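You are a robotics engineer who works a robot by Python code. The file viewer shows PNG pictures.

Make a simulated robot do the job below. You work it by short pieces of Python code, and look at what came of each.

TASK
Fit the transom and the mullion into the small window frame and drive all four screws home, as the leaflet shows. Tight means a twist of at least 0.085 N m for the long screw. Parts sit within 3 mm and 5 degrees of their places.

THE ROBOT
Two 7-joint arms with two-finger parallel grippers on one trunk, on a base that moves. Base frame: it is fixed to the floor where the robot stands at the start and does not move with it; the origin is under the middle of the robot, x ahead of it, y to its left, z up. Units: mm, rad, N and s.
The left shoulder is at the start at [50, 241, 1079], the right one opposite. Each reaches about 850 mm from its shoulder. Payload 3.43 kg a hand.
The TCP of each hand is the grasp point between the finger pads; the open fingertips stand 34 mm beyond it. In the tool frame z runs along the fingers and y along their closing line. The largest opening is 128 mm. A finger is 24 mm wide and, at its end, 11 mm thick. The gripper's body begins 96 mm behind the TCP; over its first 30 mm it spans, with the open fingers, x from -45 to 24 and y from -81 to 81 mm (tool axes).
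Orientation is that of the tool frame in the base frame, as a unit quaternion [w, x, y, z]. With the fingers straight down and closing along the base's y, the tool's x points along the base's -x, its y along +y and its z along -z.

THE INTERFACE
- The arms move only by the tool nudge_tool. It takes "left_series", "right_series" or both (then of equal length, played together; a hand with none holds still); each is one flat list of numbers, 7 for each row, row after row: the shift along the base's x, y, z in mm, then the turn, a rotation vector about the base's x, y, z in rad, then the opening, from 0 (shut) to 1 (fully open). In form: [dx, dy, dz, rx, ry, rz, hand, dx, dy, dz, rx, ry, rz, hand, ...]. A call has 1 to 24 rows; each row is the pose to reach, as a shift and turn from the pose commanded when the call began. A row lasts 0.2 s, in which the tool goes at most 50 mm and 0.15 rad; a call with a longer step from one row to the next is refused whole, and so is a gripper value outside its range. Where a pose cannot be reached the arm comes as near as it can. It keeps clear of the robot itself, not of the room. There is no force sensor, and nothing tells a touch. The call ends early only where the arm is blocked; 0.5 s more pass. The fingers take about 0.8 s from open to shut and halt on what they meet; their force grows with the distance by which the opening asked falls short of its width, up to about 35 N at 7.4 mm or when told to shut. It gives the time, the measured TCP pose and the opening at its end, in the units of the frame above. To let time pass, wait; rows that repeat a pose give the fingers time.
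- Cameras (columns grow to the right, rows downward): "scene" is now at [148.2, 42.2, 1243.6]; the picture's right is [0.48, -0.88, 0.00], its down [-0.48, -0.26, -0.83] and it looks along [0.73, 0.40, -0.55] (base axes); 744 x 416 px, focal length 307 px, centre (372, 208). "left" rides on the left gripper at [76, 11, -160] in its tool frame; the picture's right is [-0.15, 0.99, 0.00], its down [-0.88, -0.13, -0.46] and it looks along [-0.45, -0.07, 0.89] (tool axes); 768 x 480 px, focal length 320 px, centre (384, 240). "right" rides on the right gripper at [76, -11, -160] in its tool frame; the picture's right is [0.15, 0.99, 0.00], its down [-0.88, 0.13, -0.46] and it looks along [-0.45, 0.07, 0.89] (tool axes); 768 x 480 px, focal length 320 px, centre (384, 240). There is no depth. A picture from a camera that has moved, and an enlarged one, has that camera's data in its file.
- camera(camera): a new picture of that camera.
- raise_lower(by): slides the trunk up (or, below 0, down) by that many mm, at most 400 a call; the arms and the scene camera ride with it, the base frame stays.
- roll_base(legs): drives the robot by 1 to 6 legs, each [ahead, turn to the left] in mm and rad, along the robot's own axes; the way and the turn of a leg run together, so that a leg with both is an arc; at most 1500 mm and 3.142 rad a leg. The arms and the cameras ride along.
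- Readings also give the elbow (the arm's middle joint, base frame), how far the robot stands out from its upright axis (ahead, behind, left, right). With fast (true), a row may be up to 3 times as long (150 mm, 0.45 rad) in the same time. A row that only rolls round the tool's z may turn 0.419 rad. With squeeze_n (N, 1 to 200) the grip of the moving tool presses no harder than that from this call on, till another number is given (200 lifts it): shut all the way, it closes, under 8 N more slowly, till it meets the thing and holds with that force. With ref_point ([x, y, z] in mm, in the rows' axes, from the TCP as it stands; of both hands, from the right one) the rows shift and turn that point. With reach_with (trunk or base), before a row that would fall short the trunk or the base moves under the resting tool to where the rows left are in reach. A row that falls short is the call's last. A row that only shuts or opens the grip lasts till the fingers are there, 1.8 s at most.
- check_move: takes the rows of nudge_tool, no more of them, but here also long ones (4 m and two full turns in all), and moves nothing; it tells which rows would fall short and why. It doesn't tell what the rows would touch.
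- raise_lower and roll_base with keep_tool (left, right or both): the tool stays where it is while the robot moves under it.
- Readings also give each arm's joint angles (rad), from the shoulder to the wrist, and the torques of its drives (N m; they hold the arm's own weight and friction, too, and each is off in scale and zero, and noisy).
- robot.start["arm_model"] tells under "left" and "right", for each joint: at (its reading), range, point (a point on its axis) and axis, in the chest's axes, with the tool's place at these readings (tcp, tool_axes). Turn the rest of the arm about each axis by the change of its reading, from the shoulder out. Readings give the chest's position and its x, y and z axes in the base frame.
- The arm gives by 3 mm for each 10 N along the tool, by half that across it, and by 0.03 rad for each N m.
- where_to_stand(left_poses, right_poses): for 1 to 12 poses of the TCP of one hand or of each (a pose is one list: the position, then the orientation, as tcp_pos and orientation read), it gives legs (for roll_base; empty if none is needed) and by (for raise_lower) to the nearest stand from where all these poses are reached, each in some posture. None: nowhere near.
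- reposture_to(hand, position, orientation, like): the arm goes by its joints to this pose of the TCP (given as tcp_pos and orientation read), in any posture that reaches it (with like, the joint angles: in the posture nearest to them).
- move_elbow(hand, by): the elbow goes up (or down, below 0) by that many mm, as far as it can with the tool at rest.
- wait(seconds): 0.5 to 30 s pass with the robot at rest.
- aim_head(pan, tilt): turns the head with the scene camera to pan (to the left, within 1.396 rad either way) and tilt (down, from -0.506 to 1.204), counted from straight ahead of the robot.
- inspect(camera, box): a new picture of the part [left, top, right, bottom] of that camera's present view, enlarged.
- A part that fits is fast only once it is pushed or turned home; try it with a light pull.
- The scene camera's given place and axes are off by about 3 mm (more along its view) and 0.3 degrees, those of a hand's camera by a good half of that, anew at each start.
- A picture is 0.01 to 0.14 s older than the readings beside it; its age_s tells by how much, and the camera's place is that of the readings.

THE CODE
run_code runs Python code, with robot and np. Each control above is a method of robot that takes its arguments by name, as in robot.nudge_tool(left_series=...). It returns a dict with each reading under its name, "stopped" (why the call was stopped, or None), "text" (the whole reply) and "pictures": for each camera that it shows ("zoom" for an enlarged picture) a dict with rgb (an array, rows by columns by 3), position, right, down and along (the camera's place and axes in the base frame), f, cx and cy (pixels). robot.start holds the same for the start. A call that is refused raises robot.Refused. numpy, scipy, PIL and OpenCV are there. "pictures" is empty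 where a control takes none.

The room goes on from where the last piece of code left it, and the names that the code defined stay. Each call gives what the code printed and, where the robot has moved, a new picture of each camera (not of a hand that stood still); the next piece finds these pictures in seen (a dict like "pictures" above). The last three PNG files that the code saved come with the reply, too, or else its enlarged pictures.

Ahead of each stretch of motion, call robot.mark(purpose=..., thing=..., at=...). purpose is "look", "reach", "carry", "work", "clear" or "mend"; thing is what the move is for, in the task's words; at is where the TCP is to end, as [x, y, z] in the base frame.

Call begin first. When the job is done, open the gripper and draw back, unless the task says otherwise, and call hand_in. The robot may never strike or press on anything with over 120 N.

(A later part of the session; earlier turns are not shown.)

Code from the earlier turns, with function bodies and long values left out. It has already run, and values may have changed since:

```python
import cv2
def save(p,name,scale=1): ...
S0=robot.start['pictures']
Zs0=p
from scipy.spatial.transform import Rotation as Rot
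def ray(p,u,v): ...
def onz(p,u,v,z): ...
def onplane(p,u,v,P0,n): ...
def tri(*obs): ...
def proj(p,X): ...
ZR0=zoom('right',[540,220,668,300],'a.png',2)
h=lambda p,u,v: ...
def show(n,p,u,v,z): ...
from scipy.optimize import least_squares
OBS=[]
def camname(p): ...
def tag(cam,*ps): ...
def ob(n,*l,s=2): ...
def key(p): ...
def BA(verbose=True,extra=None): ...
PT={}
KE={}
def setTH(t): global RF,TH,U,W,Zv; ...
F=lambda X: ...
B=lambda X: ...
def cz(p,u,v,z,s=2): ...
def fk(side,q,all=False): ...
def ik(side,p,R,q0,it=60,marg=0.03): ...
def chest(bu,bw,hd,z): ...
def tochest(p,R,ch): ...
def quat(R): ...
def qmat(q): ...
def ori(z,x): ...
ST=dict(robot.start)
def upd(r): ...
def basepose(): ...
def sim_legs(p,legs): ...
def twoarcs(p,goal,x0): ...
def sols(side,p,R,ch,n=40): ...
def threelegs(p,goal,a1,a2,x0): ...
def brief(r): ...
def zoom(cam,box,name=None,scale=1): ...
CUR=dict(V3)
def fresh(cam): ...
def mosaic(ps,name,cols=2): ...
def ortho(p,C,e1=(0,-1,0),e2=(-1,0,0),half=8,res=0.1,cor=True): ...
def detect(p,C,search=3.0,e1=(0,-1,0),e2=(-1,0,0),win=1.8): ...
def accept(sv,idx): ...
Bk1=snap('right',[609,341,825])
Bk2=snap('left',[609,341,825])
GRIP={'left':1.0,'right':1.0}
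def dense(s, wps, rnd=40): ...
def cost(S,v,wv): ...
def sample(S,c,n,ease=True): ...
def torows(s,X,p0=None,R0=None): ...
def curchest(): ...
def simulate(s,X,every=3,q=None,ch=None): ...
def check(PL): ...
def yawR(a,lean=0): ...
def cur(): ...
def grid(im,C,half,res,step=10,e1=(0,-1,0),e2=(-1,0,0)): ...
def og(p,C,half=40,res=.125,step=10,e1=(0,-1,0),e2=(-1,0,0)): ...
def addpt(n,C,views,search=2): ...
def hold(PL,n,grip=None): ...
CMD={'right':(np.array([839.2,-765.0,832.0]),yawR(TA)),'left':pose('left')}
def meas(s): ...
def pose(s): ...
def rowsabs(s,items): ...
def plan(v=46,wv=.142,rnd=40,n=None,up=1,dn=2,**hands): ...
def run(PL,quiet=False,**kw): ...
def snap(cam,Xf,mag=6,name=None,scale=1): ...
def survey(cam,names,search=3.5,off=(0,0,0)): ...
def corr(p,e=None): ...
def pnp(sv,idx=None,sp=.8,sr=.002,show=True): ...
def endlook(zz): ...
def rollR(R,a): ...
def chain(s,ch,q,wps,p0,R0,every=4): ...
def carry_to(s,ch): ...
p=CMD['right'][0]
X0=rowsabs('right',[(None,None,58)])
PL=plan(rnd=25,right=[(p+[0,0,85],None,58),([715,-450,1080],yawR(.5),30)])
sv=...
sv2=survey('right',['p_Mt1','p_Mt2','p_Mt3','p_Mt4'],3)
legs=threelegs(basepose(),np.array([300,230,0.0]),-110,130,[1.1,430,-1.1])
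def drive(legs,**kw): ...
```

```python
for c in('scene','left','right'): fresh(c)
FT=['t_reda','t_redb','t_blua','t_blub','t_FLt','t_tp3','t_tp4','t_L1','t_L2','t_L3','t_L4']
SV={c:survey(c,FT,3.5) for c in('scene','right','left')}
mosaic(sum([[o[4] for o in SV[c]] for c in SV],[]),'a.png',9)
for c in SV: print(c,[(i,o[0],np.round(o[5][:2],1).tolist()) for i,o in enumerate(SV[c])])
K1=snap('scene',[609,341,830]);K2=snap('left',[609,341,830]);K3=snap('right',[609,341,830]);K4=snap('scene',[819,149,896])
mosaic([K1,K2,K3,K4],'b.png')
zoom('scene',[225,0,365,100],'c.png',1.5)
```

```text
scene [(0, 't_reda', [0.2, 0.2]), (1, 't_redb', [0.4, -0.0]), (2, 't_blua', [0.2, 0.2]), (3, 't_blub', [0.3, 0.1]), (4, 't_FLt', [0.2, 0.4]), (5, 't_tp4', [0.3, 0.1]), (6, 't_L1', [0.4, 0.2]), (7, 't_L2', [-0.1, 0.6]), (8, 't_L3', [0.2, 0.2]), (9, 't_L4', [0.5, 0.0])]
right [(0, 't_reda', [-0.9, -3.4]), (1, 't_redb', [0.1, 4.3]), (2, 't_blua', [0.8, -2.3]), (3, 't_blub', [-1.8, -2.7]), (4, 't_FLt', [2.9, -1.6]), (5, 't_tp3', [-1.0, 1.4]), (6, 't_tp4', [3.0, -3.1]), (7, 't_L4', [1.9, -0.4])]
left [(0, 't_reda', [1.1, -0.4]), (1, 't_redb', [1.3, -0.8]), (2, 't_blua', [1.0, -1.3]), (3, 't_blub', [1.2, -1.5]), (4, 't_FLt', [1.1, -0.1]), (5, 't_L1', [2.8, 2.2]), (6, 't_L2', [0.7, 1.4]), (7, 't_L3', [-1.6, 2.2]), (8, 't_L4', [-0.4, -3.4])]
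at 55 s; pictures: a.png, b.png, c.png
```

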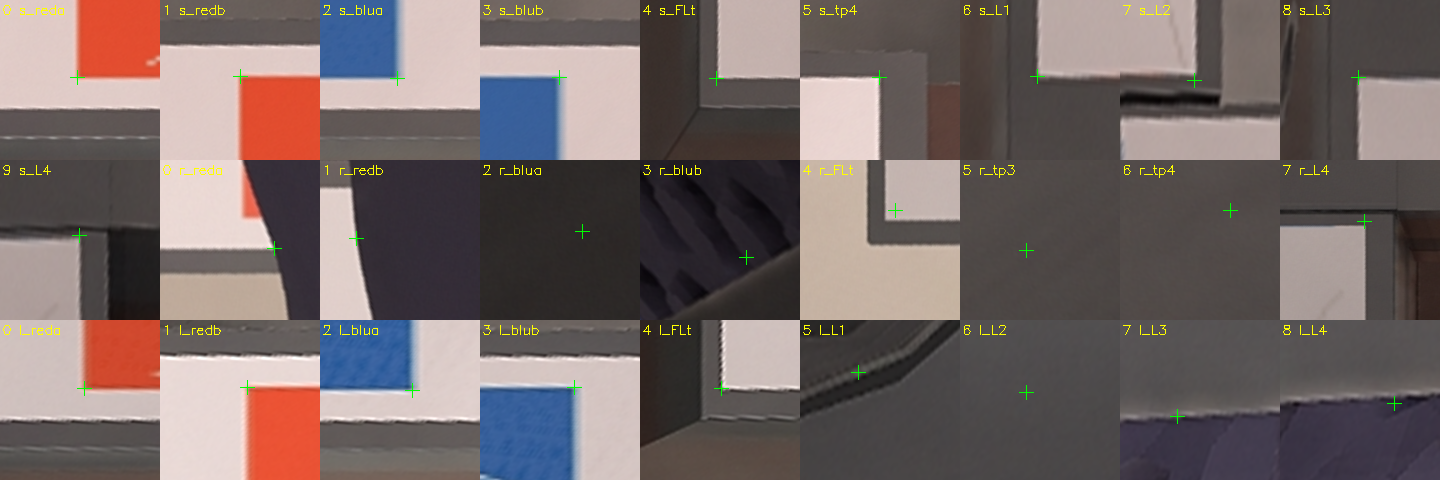

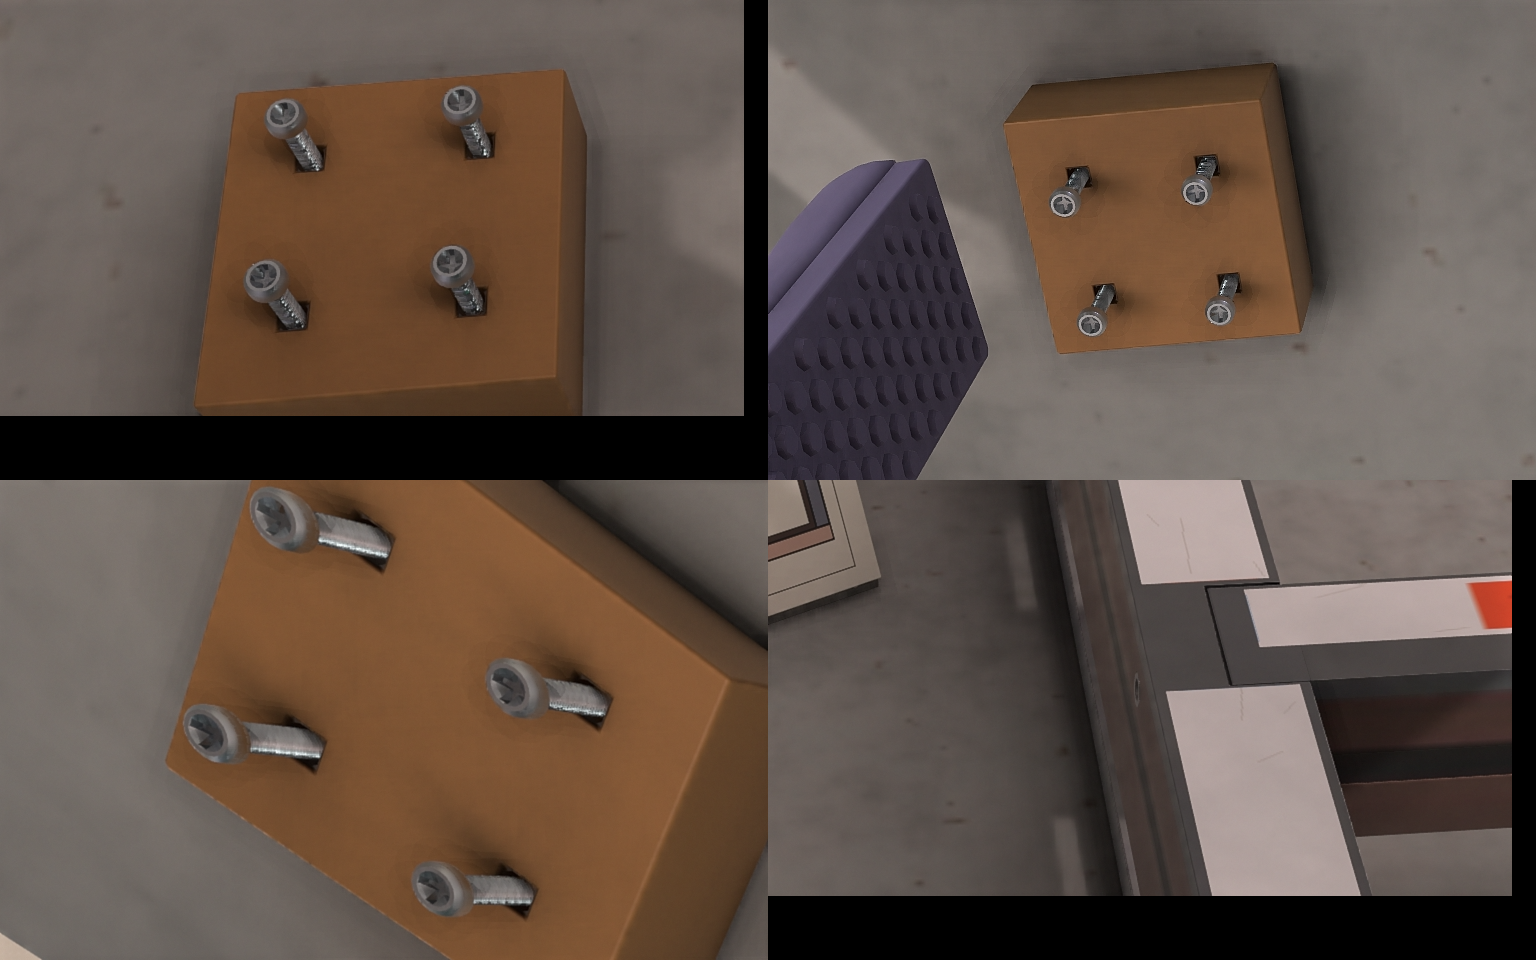

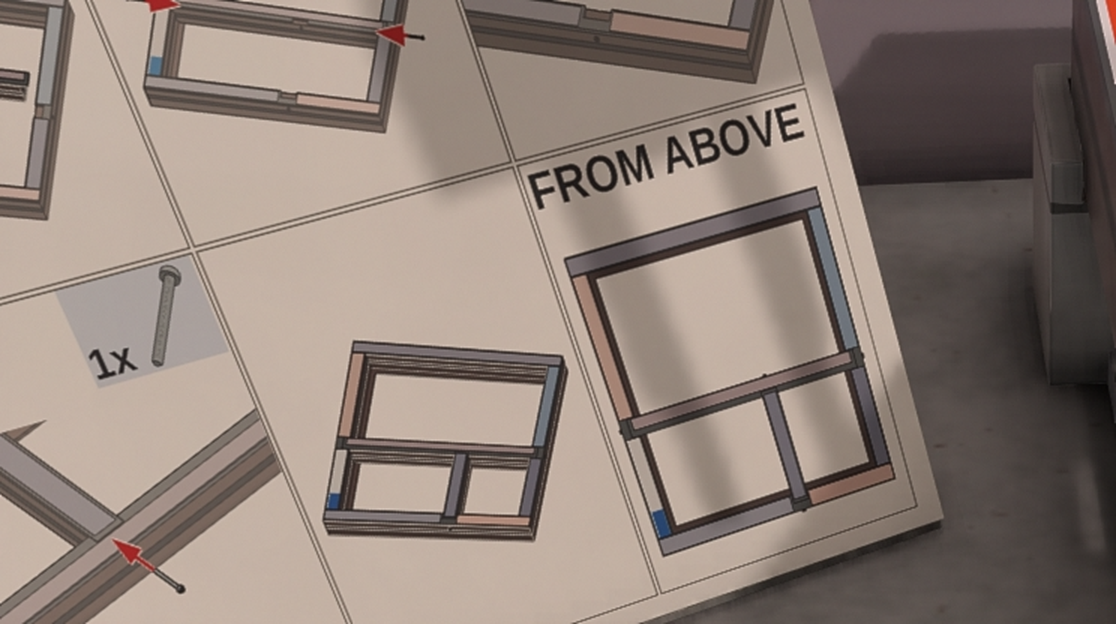

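```python
accept(SV['scene'],[0,1,2,3,5,6,8]);accept(SV['left'],range(5))
# s_0 (589,321) s_1 (589,361) s_2 (629,321) s_3 (629,361)
ob('s_0',(K1,452,263),(K2,1063-768,204),(K3,433,888-480),(Bk1,405,174),(Bk2,1119-768,191),s=1)
ob('s_1',(K1,263,277),(K2,1195-768,192),(K3,204,735-480),(Bk1,543,200),(Bk2,1267-768,174),s=1)
ob('s_2',(K1,461,102),(K2,1091-768,325),(K3,507,688-480),(Bk1,315,312),(Bk2,1094-768,325),s=1)
ob('s_3',(K1,283,114),(K2,1219-768,313),(K3,270,520-480),(Bk1,447,336),(Bk2,1238-768,311),s=1)
for n in('b1','b2'): OBS[:]=[o for o in OBS if o[0]!=n];PT.pop(n)
ob('k_1',(Zs0,828,544),(ZR0,527,449));ob('k_1',(K1,556,377),(K2,1004-768,124),(Bk1,313,66),(Bk2,1017-768,110),s=1)
ob('k_2',(Zs0,412,481),(ZR0,1061,390));ob('k_2',(K1,194,407),(K2,1260-768,100),(K3,165,763-480),(Bk1,575,119),(Bk2,1301-768,79),s=1)
ob('k_3',(K1,564,69),(K2,1057-768,353),(K3,728,680-480),(Bk1,148,332),(Bk2,978-768,368),s=1)
ob('k_4',(K1,236,93),(K2,1300-768,333),(Bk1,394,379),(Bk2,1245-768,342),s=1)
import inspect as _i
src=None
G=BA(False)
for n in ['s_0','s_1','s_2','s_3','k_1','k_2','k_3','k_4','t_L1','t_L3','t_R1','t_R3','t_tp1','t_tp3','t_FL','FH','t_reda','t_redd']: print(n,F(PT[n]))
print('left hole',F(onplane(corr(K4),1137-768,689-480,PT['t_L1']+B([0,2.7,0]),W)))
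mosaic([og(K1,F(PT['s_3']),10,.04,2),og(K3,F(PT['s_0']),10,.04,2),og(K1,F(PT['s_3'])*[1,1,0]+[0,0,G['k']],10,.04,2),og(Zs0,F(PT['s_3'])-[0,0,12],(10,16),.064,2,e1=(.8,-.6,0),e2=(0,0,-1))],'a.png')
```

```text
cost 62.39813823868694 rms px 0.38221442272012485 {'g': np.float64(782.2), 'k': np.float64(816.8), 'p': np.float64(837.2), 's': np.float64(839.3), 't': np.float64(911.6)} [0.97 0.84 0.86 0.83 0.77]
scene [-1.04  4.44 -2.18] [ 1.17  3.   -1.08] sd [0.33 0.56 0.64] [0.62 0.54 0.55]
left [ 0.78  1.19 -0.33] [ 1.31 -0.71  0.88] sd [0.44 0.82 0.79] [1.26 0.75 0.74]
right [-0.92 -0.05 -1.11] [-0.56 -0.35  0.6 ] sd [0.3  0.49 0.77] [0.9  0.66 0.8 ]
  big t_R1 scene [-1.59  0.18]
  big p_T4 scene [ 2.72 -0.13]
  big p_Tn2 scene [ 1.58 -0.32]
s_0 [590.26 319.86 839.14]
s_1 [589.93 359.92 839.42]
s_2 [630.07 319.84 839.22]
s_3 [629.91 359.9  839.47]
k_1 [570.67 300.46 816.64]
k_2 [570.79 379.56 816.61]
k_3 [649.52 300.34 816.88]
k_4 [649.83 379.66 816.88]
t_L1 [841.97 146.78 911.59]
t_L3 [798.19 146.81 911.58]
t_R1 [ 840.86 -433.12  911.57]
t_R3 [ 797.32 -433.02  911.57]
t_tp1 [ 542.58 -243.96  911.58]
t_tp3 [ 542.67 -194.06  911.6 ]
t_FL [540.55 149.41 911.57]
FH [ 539.18 -219.76  895.95]
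t_reda [546.04  48.3  911.59]
t_redd [ 545.5  -413.54  911.56]
left hole [821.69 149.48 894.42]
at 55 s; pictures: a.png
```

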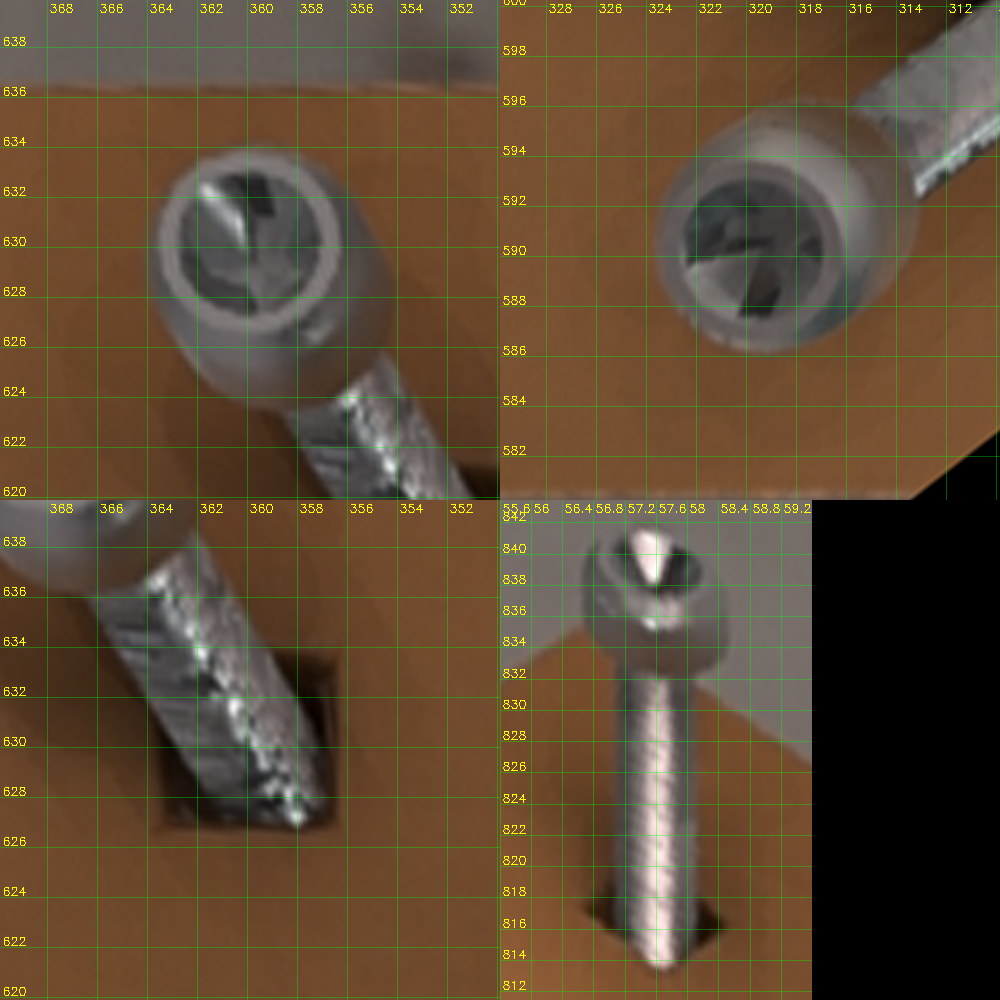

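```python
ch=curchest()
for yaw in (0,np.pi/2,np.pi,-np.pi/2):
    q,e=ik('left',*tochest(B([630,360,970]),yawR(yaw),ch),[2.0,.7,-1.5,2.0,-1.1,1.8,0])
    if e>1e-3:
        q,e=ik('left',*tochest(B([630,360,970]),yawR(yaw),ch),[2.0,.7,-1.5,2.0,-1.1,1.8,2])
    print(yaw,q,e,F(ch[0]+ch[1]@fk('left',q,True)[2][3]))
Rx=lambda a:Rot.from_rotvec(U*a).as_matrix()
for yaw in (np.pi*.75,np.pi/2):
    q,e=ik('left',*tochest(B([630,360,970]),yawR(yaw),ch),[2.0,.7,-1.5,2.0,-1.1,1.8,1.5])
    print('yaw',yaw,q,e)
    RH=Rx(-np.pi/2)@yawR(yaw);print((RF.T@RH).round(2))
    chain('left',ch,q,[([630,360,867],None,0),([630,360,945],None,0),([819.7,250,896],RH,0),([819.7,183,896],None,0)],[630,360,970],yawR(yaw))
```

```text
0 [ 2.08  0.61 -1.7   2.03 -1.12  1.54  1.34] 4.276071338617538e-06 [ 542.4   647.67 1206.87]
1.5707963267948966 [ 2.29  0.57 -1.93  2.03 -1.01  1.38  2.82] 2.2160685429996114e-06 [ 519.35  635.53 1252.89]
3.141592653589793 [ 1.74  0.59 -1.33  2.03 -1.28  1.81 -1.7 ] 8.288772951180188e-06 [ 572.65  645.3  1130.51]
-1.5707963267948966 [ 1.9   0.61 -1.5   2.03 -1.21  1.68 -0.18] 0.0002811000719865335 [ 559.47  649.73 1166.55]
yaw 2.356194490192345 [ 2.79  0.16 -2.54  1.97 -0.35  1.01  2.97] 0.09377573761697214
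[[-0.71  0.71  0.  ]
 [-0.   -0.   -1.  ]
 [-0.71 -0.71  0.  ]]
0 [630. 360. 948.] [ 2.74  0.15 -2.54  1.98 -0.37  0.97  2.97] 0.119 elb [ 451.  517. 1357.]
1 [630. 360. 904.] [ 2.63  0.15 -2.54  1.98 -0.43  0.9   2.97] 0.173 elb [ 483.  518. 1339.]
2 [630. 360. 914.] [ 2.65  0.15 -2.54  1.98 -0.42  0.91  2.97] 0.16 elb [ 475.  518. 1344.]
3 [642. 353. 942.] [ 2.67  0.24 -2.54  1.97 -0.41  0.91  2.97] 0.092 elb [ 468.  546. 1342.]
4 [659. 343. 938.] [ 2.6   0.34 -2.54  1.98 -0.43  0.83  2.97] 0.039 elb [ 480.  575. 1325.]
7 [708. 315. 925.] [ 2.31  0.59 -2.43  1.88 -0.37  0.69  2.75] 0.0 elb [ 516.  646. 1247.]
11 [773. 277. 908.] [ 1.68  0.71 -2.    1.56 -0.1   0.76  2.24] 0.0 elb [ 555.  675. 1099.]
15 [820. 198. 896.] [ 1.3   0.43 -1.72  1.14  0.14  0.92  1.93] 0.0 elb [591. 600. 998.]
16 [820. 183. 896.] [ 1.29  0.4  -1.71  1.13  0.15  0.9   1.93] 0.0 elb [594. 591. 996.]
yaw 1.5707963267948966 [ 2.09  0.61 -1.71  2.03 -1.12  1.53  2.9 ] 7.835421760681418e-06
[[ 0.  1.  0.]
 [-0. -0. -1.]
 [-1.  0.  0.]]
3 [642. 353. 942.] [ 2.01  0.66 -1.73  2.05 -1.18  1.42  2.86] 0.0 elb [ 543.  661. 1186.]
7 [708. 315. 925.] [ 1.71  0.82 -1.63  1.88 -1.09  1.05  2.48] 0.0 elb [ 530.  699. 1109.]
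11 [773. 277. 908.] [ 1.27  0.75 -1.39  1.56 -0.7   0.88  1.86] 0.0 elb [ 538.  683. 1011.]
15 [820. 198. 896.] [ 1.02  0.4  -1.19  1.14 -0.45  0.96  1.46] 0.0 elb [566. 591. 932.]
16 [820. 183. 896.] [ 1.02  0.37 -1.2   1.13 -0.46  0.94  1.46] 0.0 elb [570. 582. 932.]
at 55 s; pictures: none, as the robot has not moved
```

```python
YL=1.25
q,e=ik('left',*tochest(B([630,360,970]),yawR(YL),ch),[2.08,.61,-1.7,2.03,-1.12,1.54,2.6]);print(q,e)
q0=np.array(ST['left_joint angles'])
for t in np.linspace(0,1,9):
    T,RT,pts,_=fk('left',q0+(q-q0)*t,True);print(F(ch[0]+ch[1]@T).round(0),F(ch[0]+ch[1]@pts[3]).round(0),F(ch[1]@RT[:,2]).round(2))
robot.mark(purpose="reach", thing="screw for the left side", at=B([630,360,867]).tolist())
try:
    CUR.clear();r=robot.reposture_to(hand='left',position=B([630,360,970]).tolist(),orientation=quat(yawR(YL)),like=q.tolist());brief(r)
    CMD['left']=(np.array([630.,360,970]),yawR(YL))
except robot.Refused as ex: print('refused',ex)
```

```text
[ 2.08  0.61 -1.7   2.03 -1.12  1.54  2.59] 5.0992253802209306e-05
[ 461.  478. 1211.] [ 295.  685. 1306.] [-0. -0. -1.]
[ 478.  536. 1198.] [ 261.  730. 1246.] [ 0.1  -0.21 -0.97]
[ 502.  574. 1165.] [ 259.  762. 1179.] [ 0.16 -0.4  -0.9 ]
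[ 536.  576. 1126.] [ 289.  781. 1118.] [ 0.15 -0.55 -0.82]
[ 575.  543. 1090.] [ 344.  784. 1079.] [ 0.08 -0.63 -0.77]
[ 604.  483. 1063.] [ 411.  770. 1069.] [-0.02 -0.62 -0.78]
[ 618.  417. 1037.] [ 476.  742. 1092.] [-0.1  -0.51 -0.85]
[ 621.  370. 1005.] [ 523.  700. 1141.] [-0.1  -0.29 -0.95]
[630. 360. 970.] [ 543.  648. 1206.] [-0.  0. -1.]
refused it found no way there; nothing moved
at 55 s; pictures: scene
```

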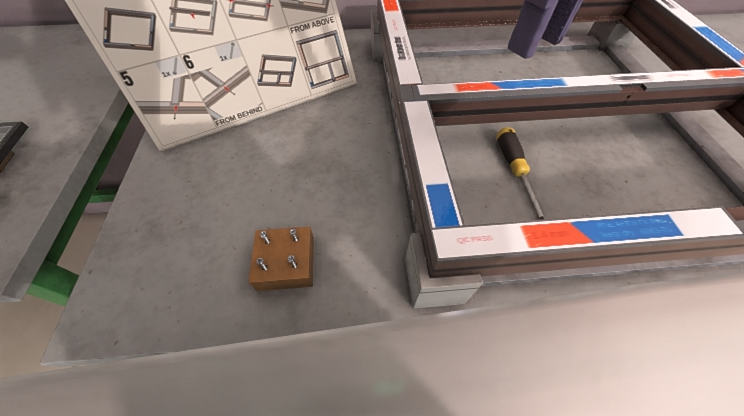

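```python
done=False
for YL,zz in ((0.6,970),(0.0,970),(-.8,970),(0.0,1020),(-1.57,970),(-2.4,970)):
    q,e=ik('left',*tochest(B([630,360,zz]),yawR(YL),ch),[2.08,.61,-1.7,2.03,-1.12,1.54,1.34+YL])
    try:
        CUR.clear();r=robot.reposture_to(hand='left',position=B([630,360,zz]).tolist(),orientation=quat(yawR(YL)),like=q.tolist());brief(r)
        CMD['left']=(np.array([630.,360,zz]),yawR(YL));done=True;print('went',YL,zz);break
    except robot.Refused as ex: print(YL,zz,'refused',ex)
```

```text
0.6 970 refused it found no way there; nothing moved
0.0 970 refused it found no way there; nothing moved
-0.8 970 refused it found no way there; nothing moved
0.0 1020 refused it found no way there; nothing moved
-1.57 970 refused it found no way there; nothing moved
-2.4 970 refused it found no way there; nothing moved
at 55 s; pictures: scene
```

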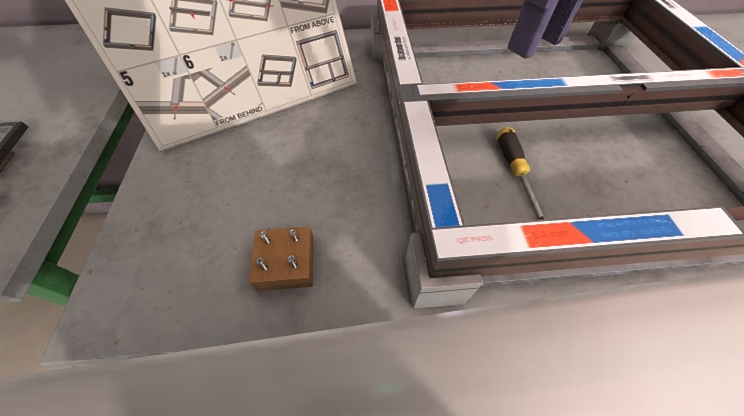

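```python
def chk(s,wps,p0=None):
    X=[]
    for p,R in wps: X.append(np.concatenate([p,Rot.from_matrix(R).as_quat(),[GRIP[s]]]))
    r=robot.check_move(**{s+'_series':torows(s,np.array(X)).ravel().tolist()});print(r['text'].split('\nat ')[0])
for yaw in (np.pi,-np.pi/2):
    chk('left',[([600,430,1120],yawR(np.pi)),([630,360,970],yawR(yaw)),([630,360,867],yawR(yaw)),([630,360,950],yawR(yaw)),([820,250,896],Rx(-np.pi/2)@yawR(yaw)),([820,183,896],Rx(-np.pi/2)@yawR(yaw))])
print(robot.where_to_stand(left_poses=[B([820,183,896]).tolist()+quat(Rx(-np.pi/2)@yawR(-np.pi/2))])['text'])
```

```text
left hand would fall short: row 5, 6 (row 5: joint 1, 7 at its end (1 is at the shoulder); short by 89.0 mm and 0.628 rad; another posture of the arm reaches the last pose; with reach_with the robot looks for a place from which the rows are in reach)
left hand would fall short: row 5, 6 (row 5: joint 1, 2 at its end (1 is at the shoulder); short by 69.0 mm and 0.524 rad; another posture of the arm reaches the last pose; with reach_with the robot looks for a place from which the rows are in reach)
legs: [[75.0, 0.0]]
by: 0.0
at 55 s; pictures: scene
```

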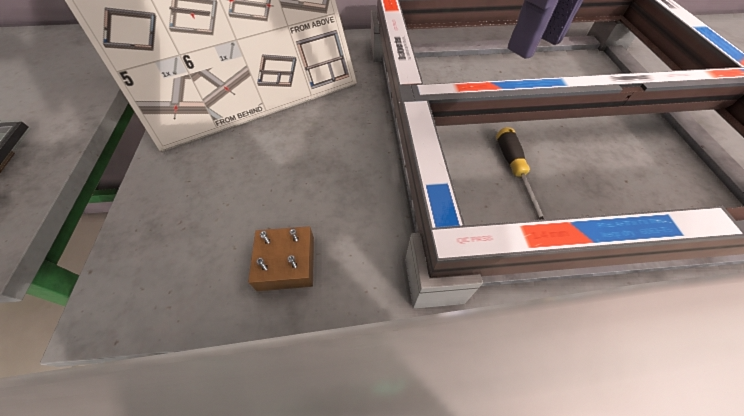

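```python
done=False
for P in ([630,380,1080],[640,440,1060],[640,470,1130],[680,500,1100],[600,520,1150]):
  for YL in (0.8,0.0,-1.57,-2.6):
    q,e=ik('left',*tochest(B(P),yawR(YL),ch),[2.2,.9,-1.7,2.0,-1.12,1.7,1.2+YL])
    if e>1e-3: print(P,YL,'no ik');continue
    try:
        CUR.clear();r=robot.reposture_to(hand='left',position=B(P).tolist(),orientation=quat(yawR(YL)),like=q.tolist());brief(r)
        CMD['left']=(np.array(P,float),yawR(YL));done=True;print('went',YL,P);break
    except robot.Refused as ex: print(P,YL,q,'refused',ex)
  if done: break
```

```text
[630, 380, 1080] 0.8 [ 2.26  0.62 -1.61  1.84 -0.93  1.76  2.02] refused it found no way there; nothing moved
[630, 380, 1080] 0.0 [ 2.26  0.62 -1.61  1.84 -0.93  1.76  1.22] refused it found no way there; nothing moved
[630, 380, 1080] -1.57 [ 2.26  0.62 -1.61  1.84 -0.93  1.76 -0.35] refused it found no way there; nothing moved
[630, 380, 1080] -2.6 [ 2.26  0.62 -1.61  1.84 -0.93  1.76 -1.38] refused it found no way there; nothing moved
t 60.6 stopped None base [281.39 230.73   0.05] chest z 1079.7 out [494.0, 280.0, 508.0, 504.0]
left tcp [ 639.3   439.21 1060.2 ] z [-0.001, 0.002, -1.0] x [0.695, 0.719, 0.001] gap 128.1 elb [ 495.82  690.76 1212.6 ]
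   q [2.199, 0.791, -1.607, 1.892, -1.012, 1.812, 1.909] tq [10.09, -2.27, 4.77, -2.59, -0.07, -0.08, 0.02]
right tcp [ 699.24   45.32 1078.8 ] z [0.002, -0.002, -1.0] x [0.871, 0.491, 0.001] gap 30.9 elb [ 544.3  -192.16 1224.5 ]
   q [2.227, 0.757, -1.663, 1.717, -1.04, 1.852, 0.552] tq [11.9, -1.07, 5.73, -2.49, 0.03, -0.05, -0.12]
went 0.8 [640, 440, 1060]
at 61 s; pictures: scene, left
```

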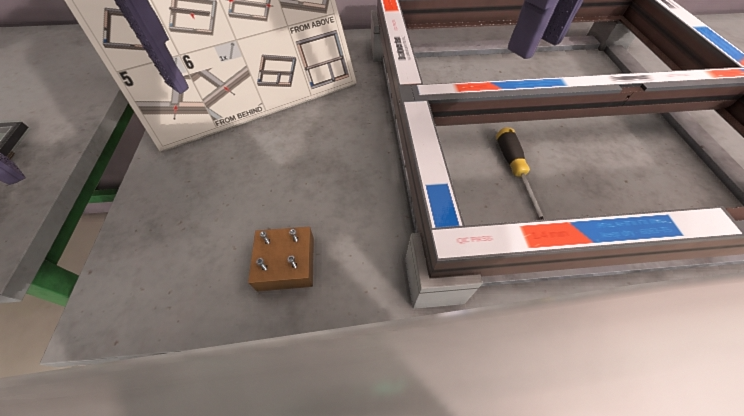

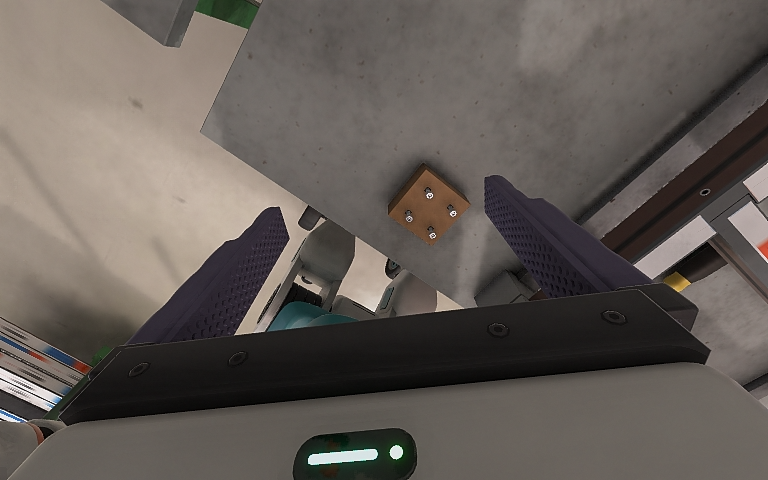

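```python
LH1=snap('left',[820,149,896]);LK=snap('left',[610,340,835])
SVl=survey('left',['t_L1','t_L2','t_L3','t_L4'],3)
YL=1.1
PL=plan(rnd=30,left=[([630,360,945],yawR(YL),30),([630,360,884],None,24)])
print(len(PL['left']));r=run(PL)
a=snap('left',[630,360,842]);b=snap('scene',[630,360,848]);c=snap('right',[630,360,848])
mosaic([LH1,LK,a,b,c],'a.png');mosaic([o[4] for o in SVl],'b.png',4)
print('head in tool frame (readings)',meas('left')[1].T@(PT['s_3']-B(meas('left')[0])))
```

```text
6
t 62.8 stopped None base [282.15 231.55   0.05] chest z 1077.6 out [494.0, 280.0, 463.0, 503.0]
left tcp [629.63 357.57 881.7 ] z [-0.004, 0.0, -1.0] x [0.457, 0.89, -0.002] gap 24.5 elb [ 559.85  644.13 1171.6 ]
   q [1.953, 0.595, -1.84, 2.114, -1.319, 1.372, 2.494] tq [11.2, 0.15, 5.27, -1.6, 0.07, 0.05, -0.02]
right tcp [ 699.24   45.32 1078.8 ] z [0.002, -0.002, -1.0] x [0.871, 0.491, 0.001] gap 30.9 elb [ 544.3  -192.16 1224.5 ]
   q [2.229, 0.756, -1.663, 1.714, -1.038, 1.854, 0.55] tq [11.52, -0.88, 5.78, -2.29, 0.06, -0.04, -0.12]
  > left joints allow a turn about the tool's z of: [5.411, -0.524]
left meas-cmd [-0.37 -2.43 -2.3 ] [ 0.25  4.47 -3.4 ]
head in tool frame (readings) [ 2.28 -0.64 42.23]
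at 63 s; pictures: scene, left, a.png, b.png
```

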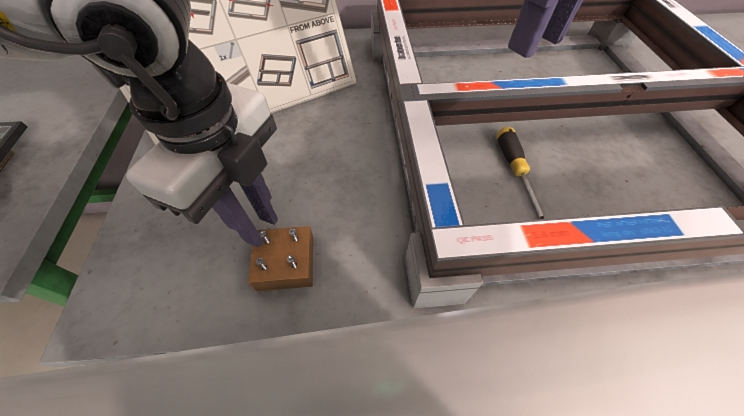

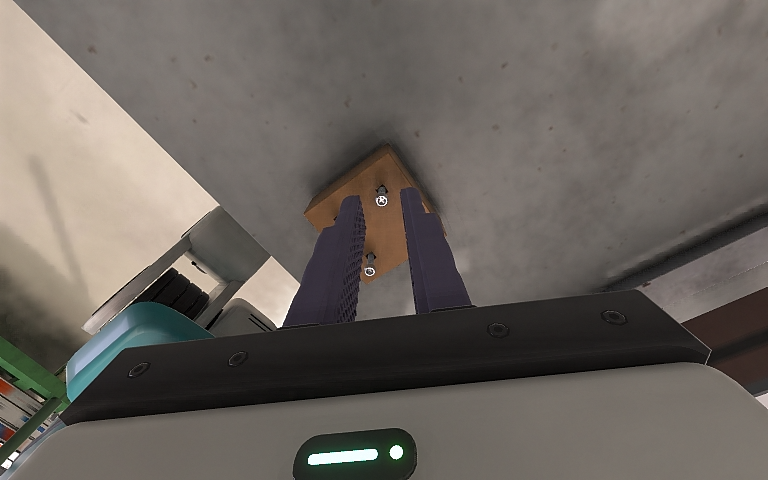

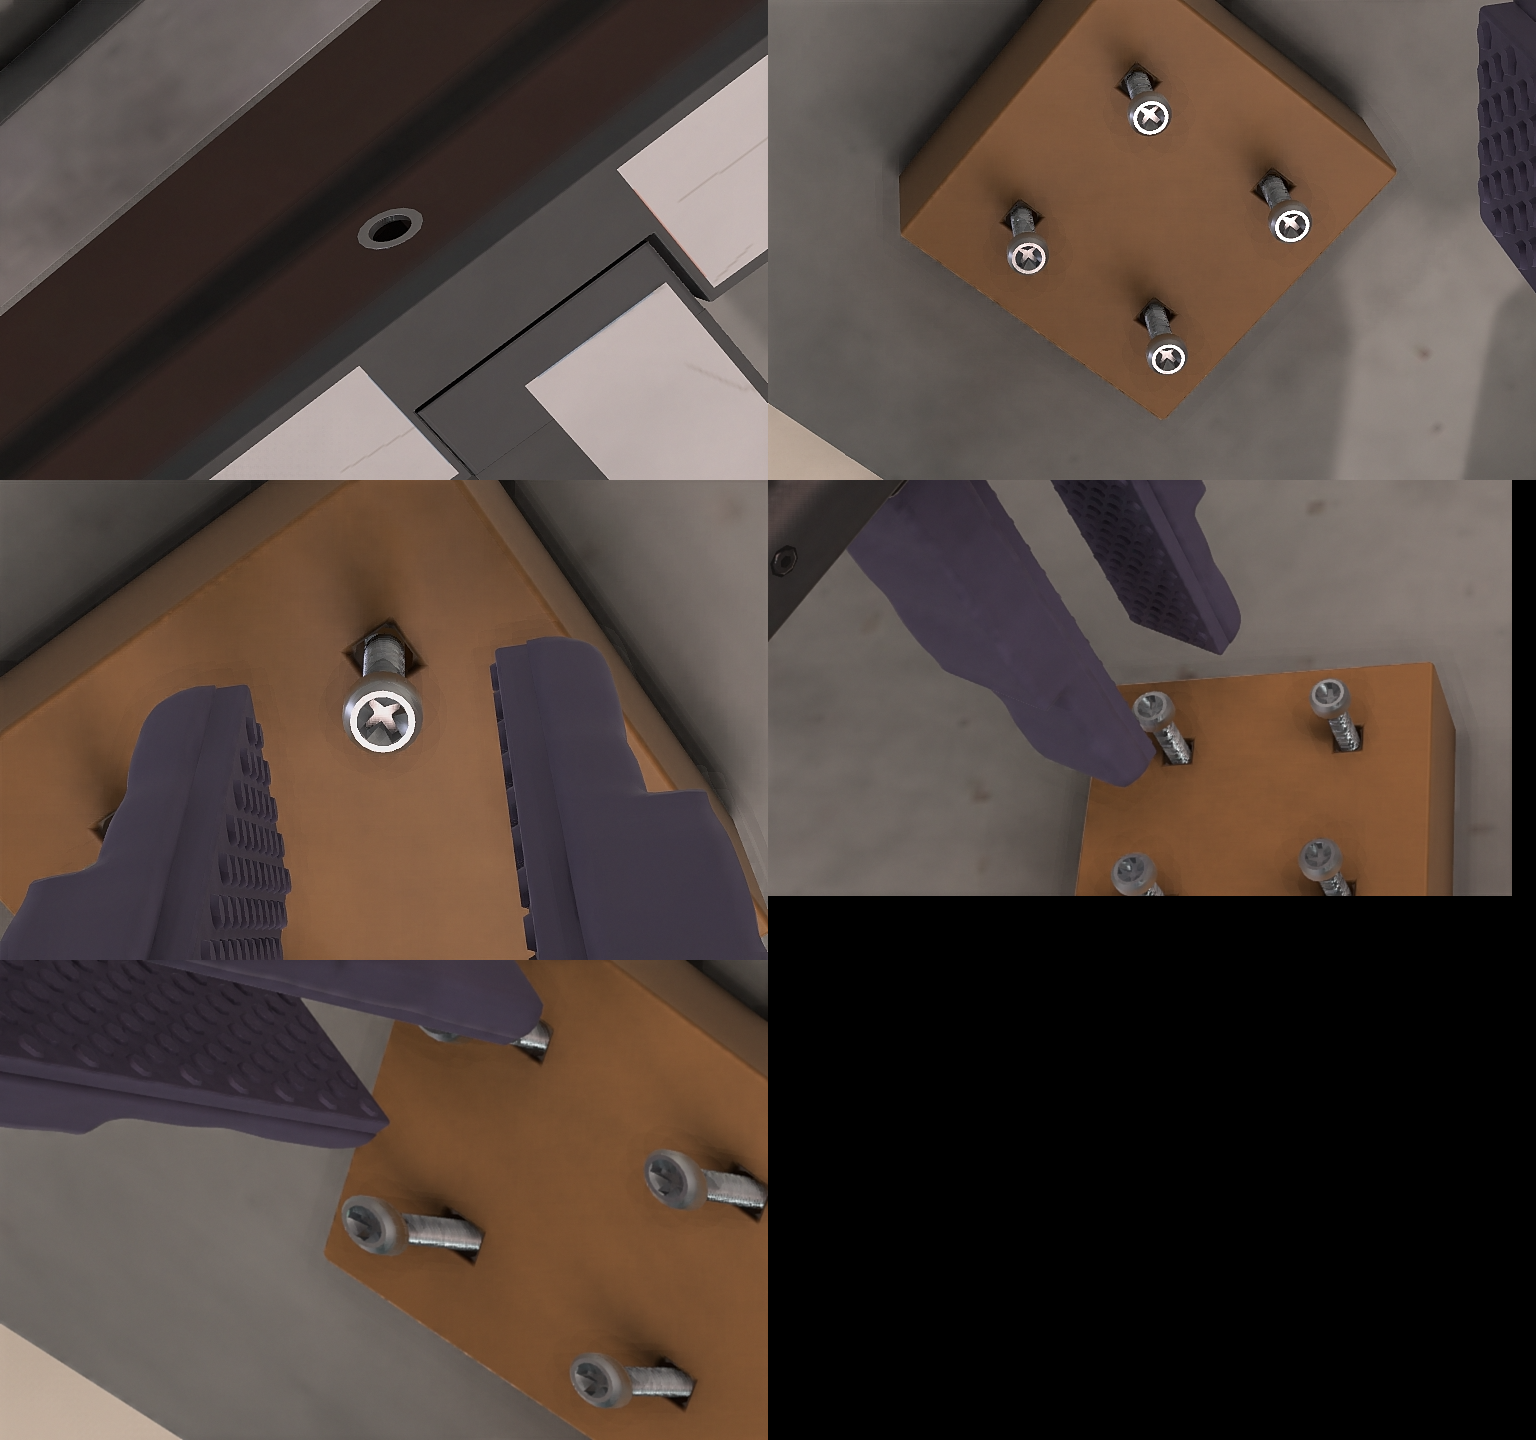

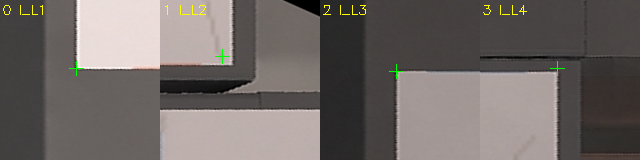

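```python
accept(SVl,[0,2])
ob('s_3',(LK,1150-768,118),(a,383,721-480),(b,1150-768,707-480),s=1)
ob('s_2',(LK,1292-768,225),(b,1327-768,694-480),s=1)
ob('s_1',(LK,1028-768,258),(b,1129-768,871-480),s=1)
ob('s_0',(LK,1168-768,359),(b,1319-768,855-480),s=1)
ob('s_1',(c,366,1224-960),s=1);ob('s_2',(c,668,1178-960),s=1);ob('s_0',(c,592,1380-960),s=1)
ob('k_2',(LK,900-768,235),(c,324,1253-960),s=1);ob('k_1',(LK,1163-768,420),s=1);ob('k_3',(LK,1397-768,171),(b,1432-768,662-480),s=1)
ob('LH',(LH1,390,228),s=1);ob('LH',(K4,1137-768,689-480),s=1)
a2=snap('left',[600,330,835]);
G=BA(False)
Tm,Rm=meas('left')
def totool(s,X):
    T,R=meas(s);return R.T@(np.asarray(X)-B(T))
for sx in(-1,1):
    for sy in(-1,1):
        X=B(Tm)+Rm@np.array([sx*11,sy*13,34]);print(sx,sy,[proj(corr(p),X).round(0) for p in (a,b,c)])
print('+y +x corner',totool('left',tri((corr(a),497,648-480),(corr(b),1130-768,620-480))[0]),tri((corr(a),497,648-480),(corr(b),1130-768,620-480))[1])
print('-y +x corner',totool('left',tri((corr(a),246,686-480),(corr(c),389,1122-960))[0]),tri((corr(a),246,686-480),(corr(c),389,1122-960))[1])
print('head',F(PT['s_3']),totool('left',PT['s_3']),'LH',F(PT['LH']))
print('head by hand cam',totool('left',onz(corr(a),383,721-480,PT['s_3'][2])),KE[key(a)])
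save(a2,'a.png')
```

```text
cost 76.34474691098657 rms px 0.4067202375300178 {'g': np.float64(782.4), 'k': np.float64(816.9), 'p': np.float64(837.5), 's': np.float64(839.4), 't': np.float64(911.7)} [0.96 0.82 0.84 0.81 0.76]
scene [-1.04  4.29 -2.18] [ 1.26  3.13 -0.96] sd [0.28 0.54 0.61] [0.6  0.52 0.51]
left [ 0.81  1.04 -0.31] [ 0.72 -0.86  1.21] sd [0.28 0.64 0.75] [1.08 0.66 0.64]
right [-0.95  0.07 -1.19] [-0.67 -0.38  0.29] sd [0.28 0.49 0.75] [0.88 0.62 0.77]
  big t_R1 scene [-1.58  0.21]
  big p_T4 scene [ 2.76 -0.12]
  big p_Tn2 scene [ 1.59 -0.34]
  big k_2 left [ 0.36 -2.17]
-1 -1 [array([289., 394.]), array([391., 276.]), array([401., 163.])]
-1 1 [array([522., 362.]), array([455., 181.]), array([515.,  86.])]
1 -1 [array([253., 207.]), array([306., 243.]), array([297.,  20.])]
1 1 [array([497., 172.]), array([372., 150.]), array([412., -61.])]
+y +x corner [12.46 13.04 30.75] [0. 0.]
-y +x corner [  0.86 -21.36  53.87] [6.04 6.04]
head [630.08 359.81 839.62] [ 2.28 -0.45 42.08] LH [820.33 149.76 895.53]
head by hand cam [ 2.24 -0.46 42.08] [ 0.07 -0.46 -0.03  0.    0.    0.  ]
at 63 s; pictures: a.png
```

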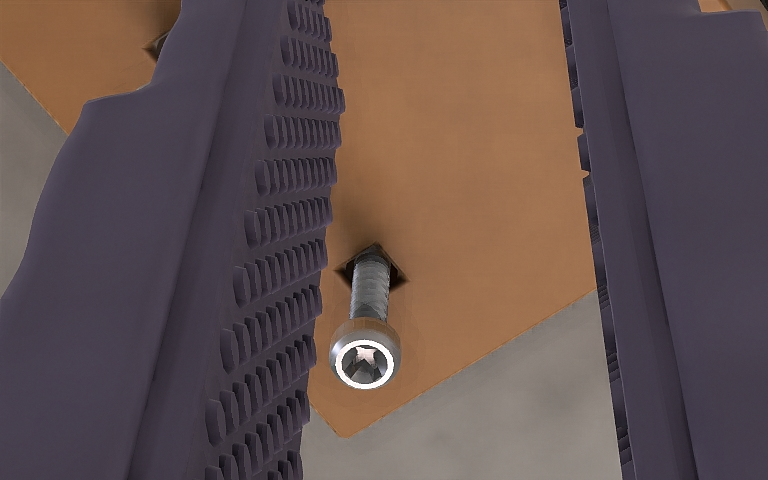

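```python
def crop(p,u,v,r=40,k=5):
    im=np.asarray(p['rgb']);M=np.array([[k,0,-(u-r)*k+(k-1)/2],[0,k,-(v-r)*k+(k-1)/2]],float)
    o=cv2.warpAffine(im,M,(2*r*k,2*r*k),flags=cv2.INTER_CUBIC);o=np.clip(255*(o/255.)**.6,0,255).astype(np.uint8)
    for t in range(0,2*r,10):
        cv2.line(o,(t*k,0),(t*k,8),(0,255,0),1);cv2.putText(o,str(u-r+t),(t*k+2,18),0,.35,(255,255,0),1)
        cv2.line(o,(0,t*k),(8,t*k),(0,255,0),1);cv2.putText(o,str(v-r+t),(10,t*k+4),0,.35,(255,255,0),1)
    return o
mosaic([crop(a,240,210),crop(a,500,170),crop(a,290,400),crop(b,450,170),crop(b,370,140),crop(c,380,160)],'a.png',3)
```

```text
at 63 s; pictures: a.png
```

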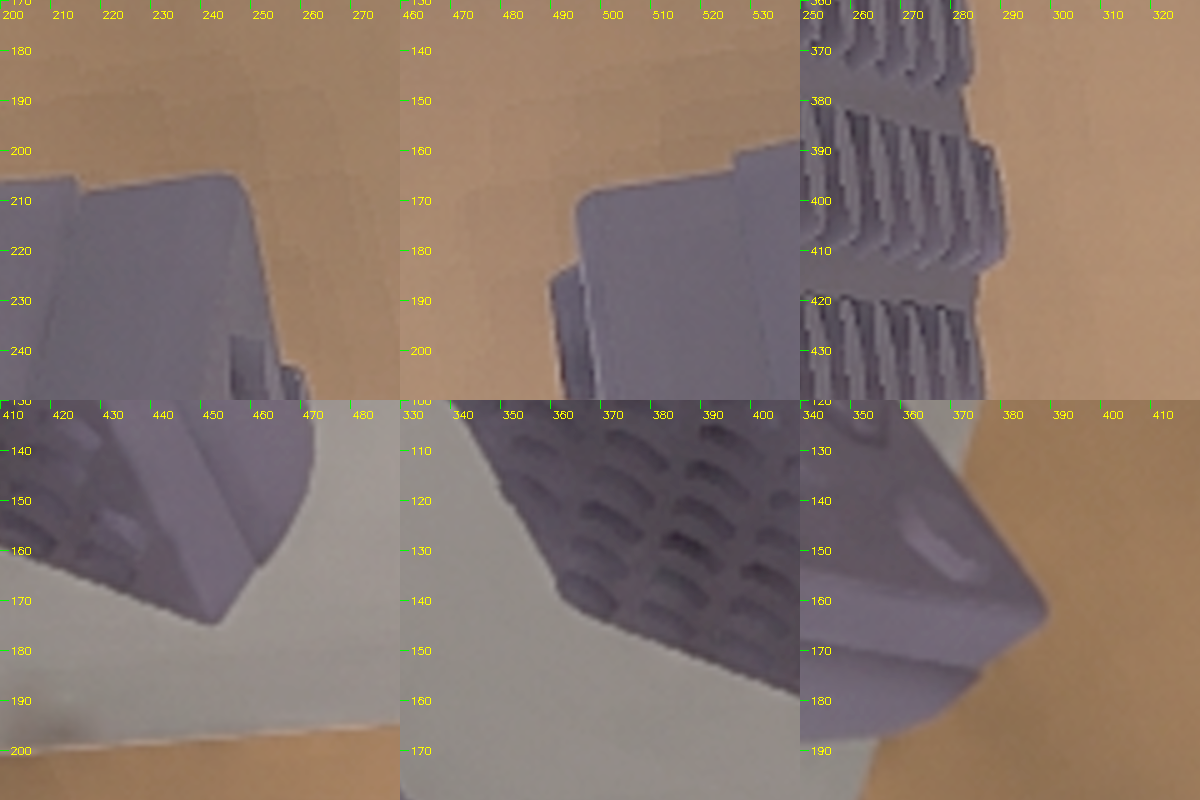

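```python
fo=[(a,1,-1,249,204),(a,1,1,494.5,168.5),(a,-1,-1,286,410),(b,-1,1,452.5,176),(b,1,1,362,140.5),(c,-1,-1,390.5,162.5)]
def res(x):
    hx,hy,zt_,dx,dy=x
    return np.concatenate([proj(corr(p),B(Tm)+Rm@np.array([dx+sx*hx,dy+sy*hy,zt_]))-[u,v] for p,sx,sy,u,v in fo])
s=least_squares(res,[11,13,33,0,0]);print(s.x,res(s.x).round(1))
```

```text
[11.94 12.94 31.    0.43 -0.13] [-0.7 -0.1  0.2 -0.   1.9 -0.8  0.2 -0.2  0.1  1.  -1.5  1.5]
at 63 s; pictures: none, as the robot has not moved
```

```python
TIP=31.0
p,R=CMD['left'];dF=F(R@np.array([2.0,-0.3,0]))
tgt=p+dF+[0,0,-17.3]
X=rowsabs('left',[(p+dF+[0,0,-6],None,22),(p+dF+[0,0,-14],None,20),(tgt,None,18),(None,None,0),(None,None,0)])
r=run({'left':X})
a=snap('left',[630,360,835]);b=snap('scene',[630,360,838]);c=snap('right',[630,360,838])
mosaic([a,b,c],'a.png')
```

```text
t 64.5 stopped None base [282.15 231.55   0.05] chest z 1077.6 out [494.0, 280.0, 465.0, 503.0]
left tcp [631.02 360.18 866.7 ] z [-0.004, 0.0, -1.0] x [0.457, 0.89, -0.002] gap 7.9 elb [ 561.2   649.88 1164.5 ]
   q [1.922, 0.599, -1.864, 2.115, -1.361, 1.349, 2.494] tq [10.97, 0.43, 5.15, -1.09, 0.05, 0.01, -0.01]
right tcp [ 699.24   45.32 1078.8 ] z [0.002, -0.002, -1.0] x [0.871, 0.491, 0.001] gap 30.9 elb [ 544.3  -192.16 1224.5 ]
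   q [2.229, 0.756, -1.663, 1.714, -1.038, 1.854, 0.55] tq [11.58, -0.84, 5.6, -2.42, 0.03, -0.01, -0.11]
  > left joints allow a turn about the tool's z of: [5.411, -0.524]
left meas-cmd [ 0.38 -1.74  0.  ] [ 0.25  4.47 -3.4 ]
at 65 s; pictures: scene, left, a.png
```

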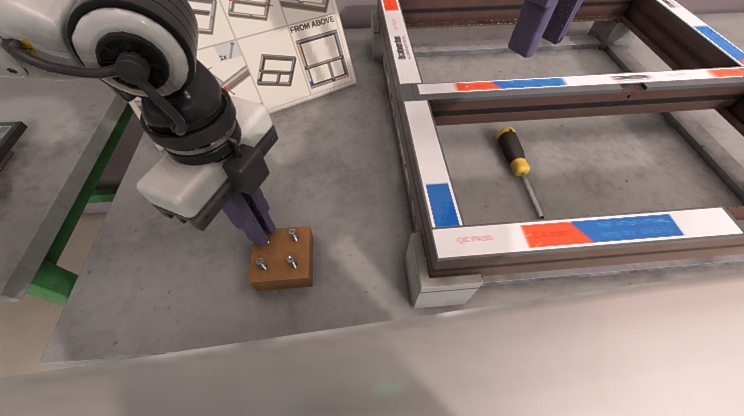

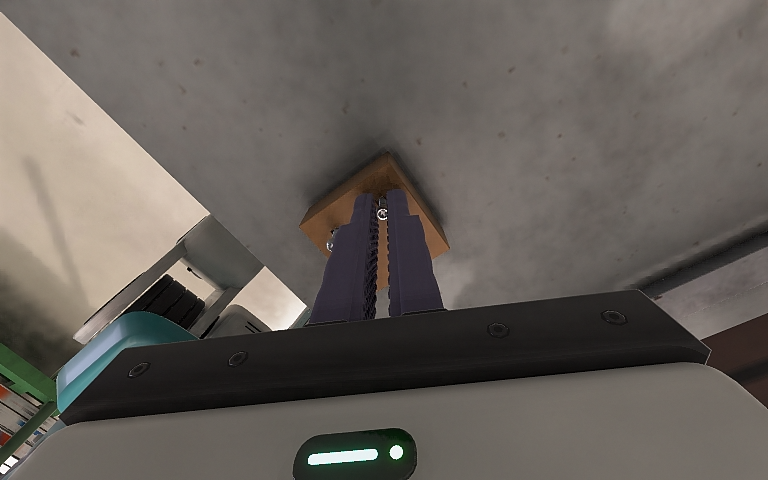

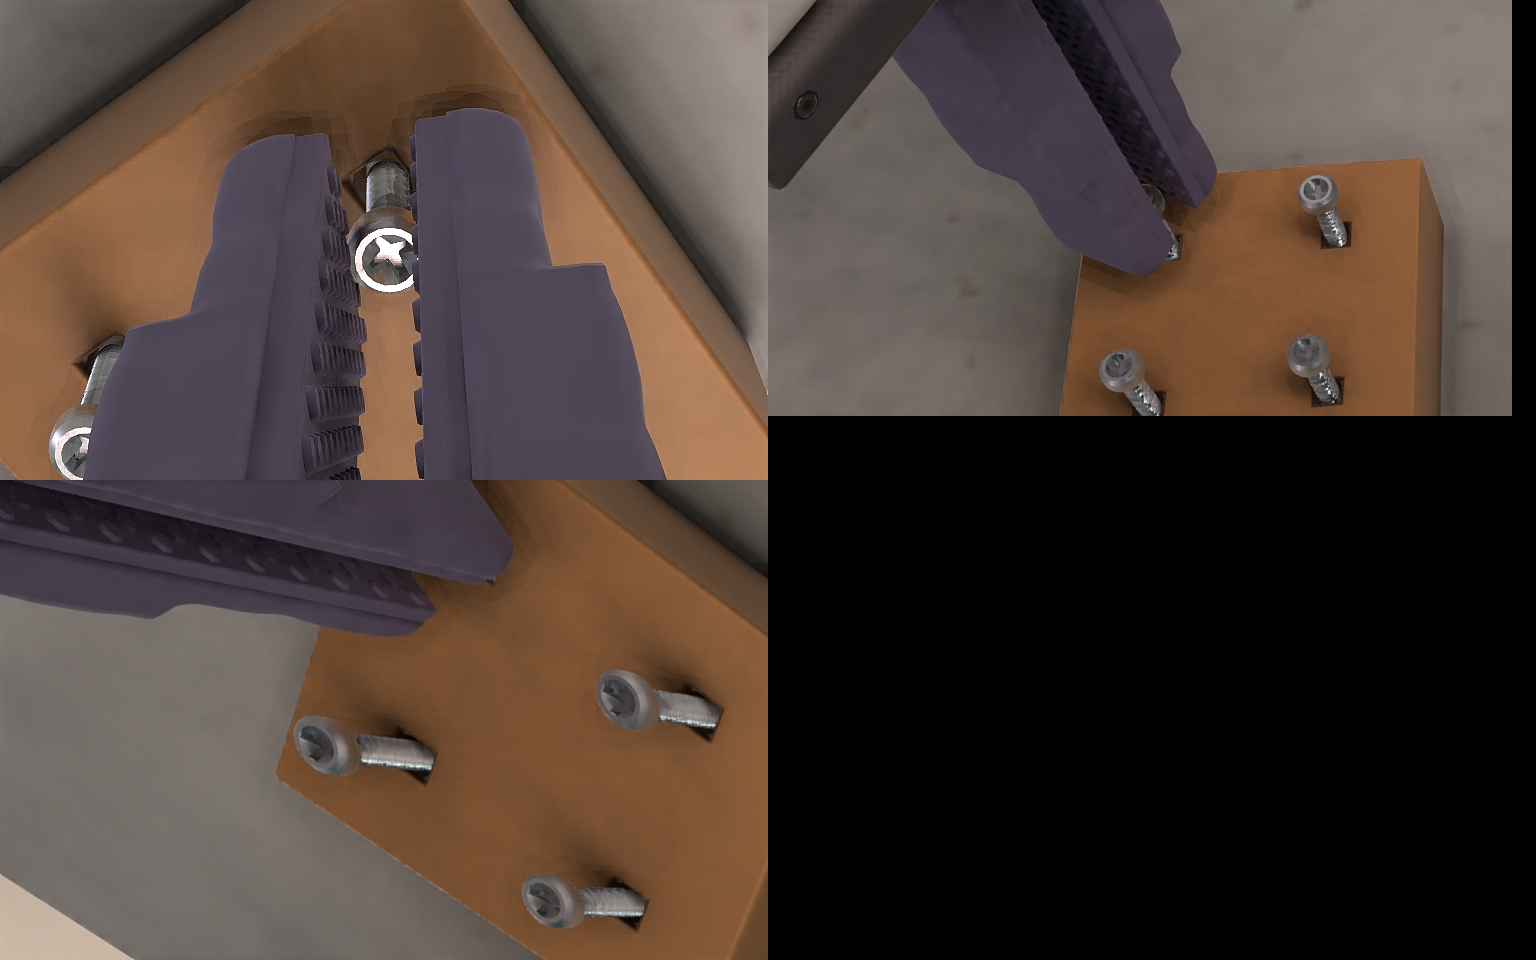

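```python
robot.mark(purpose="carry", thing="screw for the left side", at=B([820.3,195,895.8]).tolist())
p,R=CMD['left']
r=run({'left':rowsabs('left',[(p+[0,0,d],None,0) for d in (5,15,30,47,62,70)])})
Tm,Rm=meas('left');mid=Tm+[0,0,-55]
a=snap('left',mid);b=snap('scene',mid,4);c=snap('right',mid,3)
mosaic([a,b,c],'a.png')
```

```text
t 66.2 stopped None base [282.39 230.96   0.05] chest z 1077.4 out [494.0, 280.0, 466.0, 504.0]
left tcp [631.74 361.22 937.  ] z [-0.004, 0.0, -1.0] x [0.457, 0.89, -0.002] gap 7.9 elb [ 548.47  650.15 1197.3 ]
   q [2.049, 0.614, -1.766, 2.07, -1.183, 1.468, 2.44] tq [10.82, -0.15, 5.29, -2.2, 0.14, 0.09, -0.08]
right tcp [ 699.24   45.32 1078.8 ] z [0.002, -0.002, -1.0] x [0.871, 0.491, 0.001] gap 30.9 elb [ 544.3  -192.16 1224.5 ]
   q [2.227, 0.756, -1.663, 1.716, -1.04, 1.854, 0.55] tq [11.64, -0.58, 5.89, -2.4, 0.05, -0.04, -0.1]
  > left joints allow a turn about the tool's z of: [5.585, -1.047]
left meas-cmd [ 1.1 -0.7  0.3] [ 0.25  4.47 -3.4 ]
at 66 s; pictures: scene, left, a.png
```

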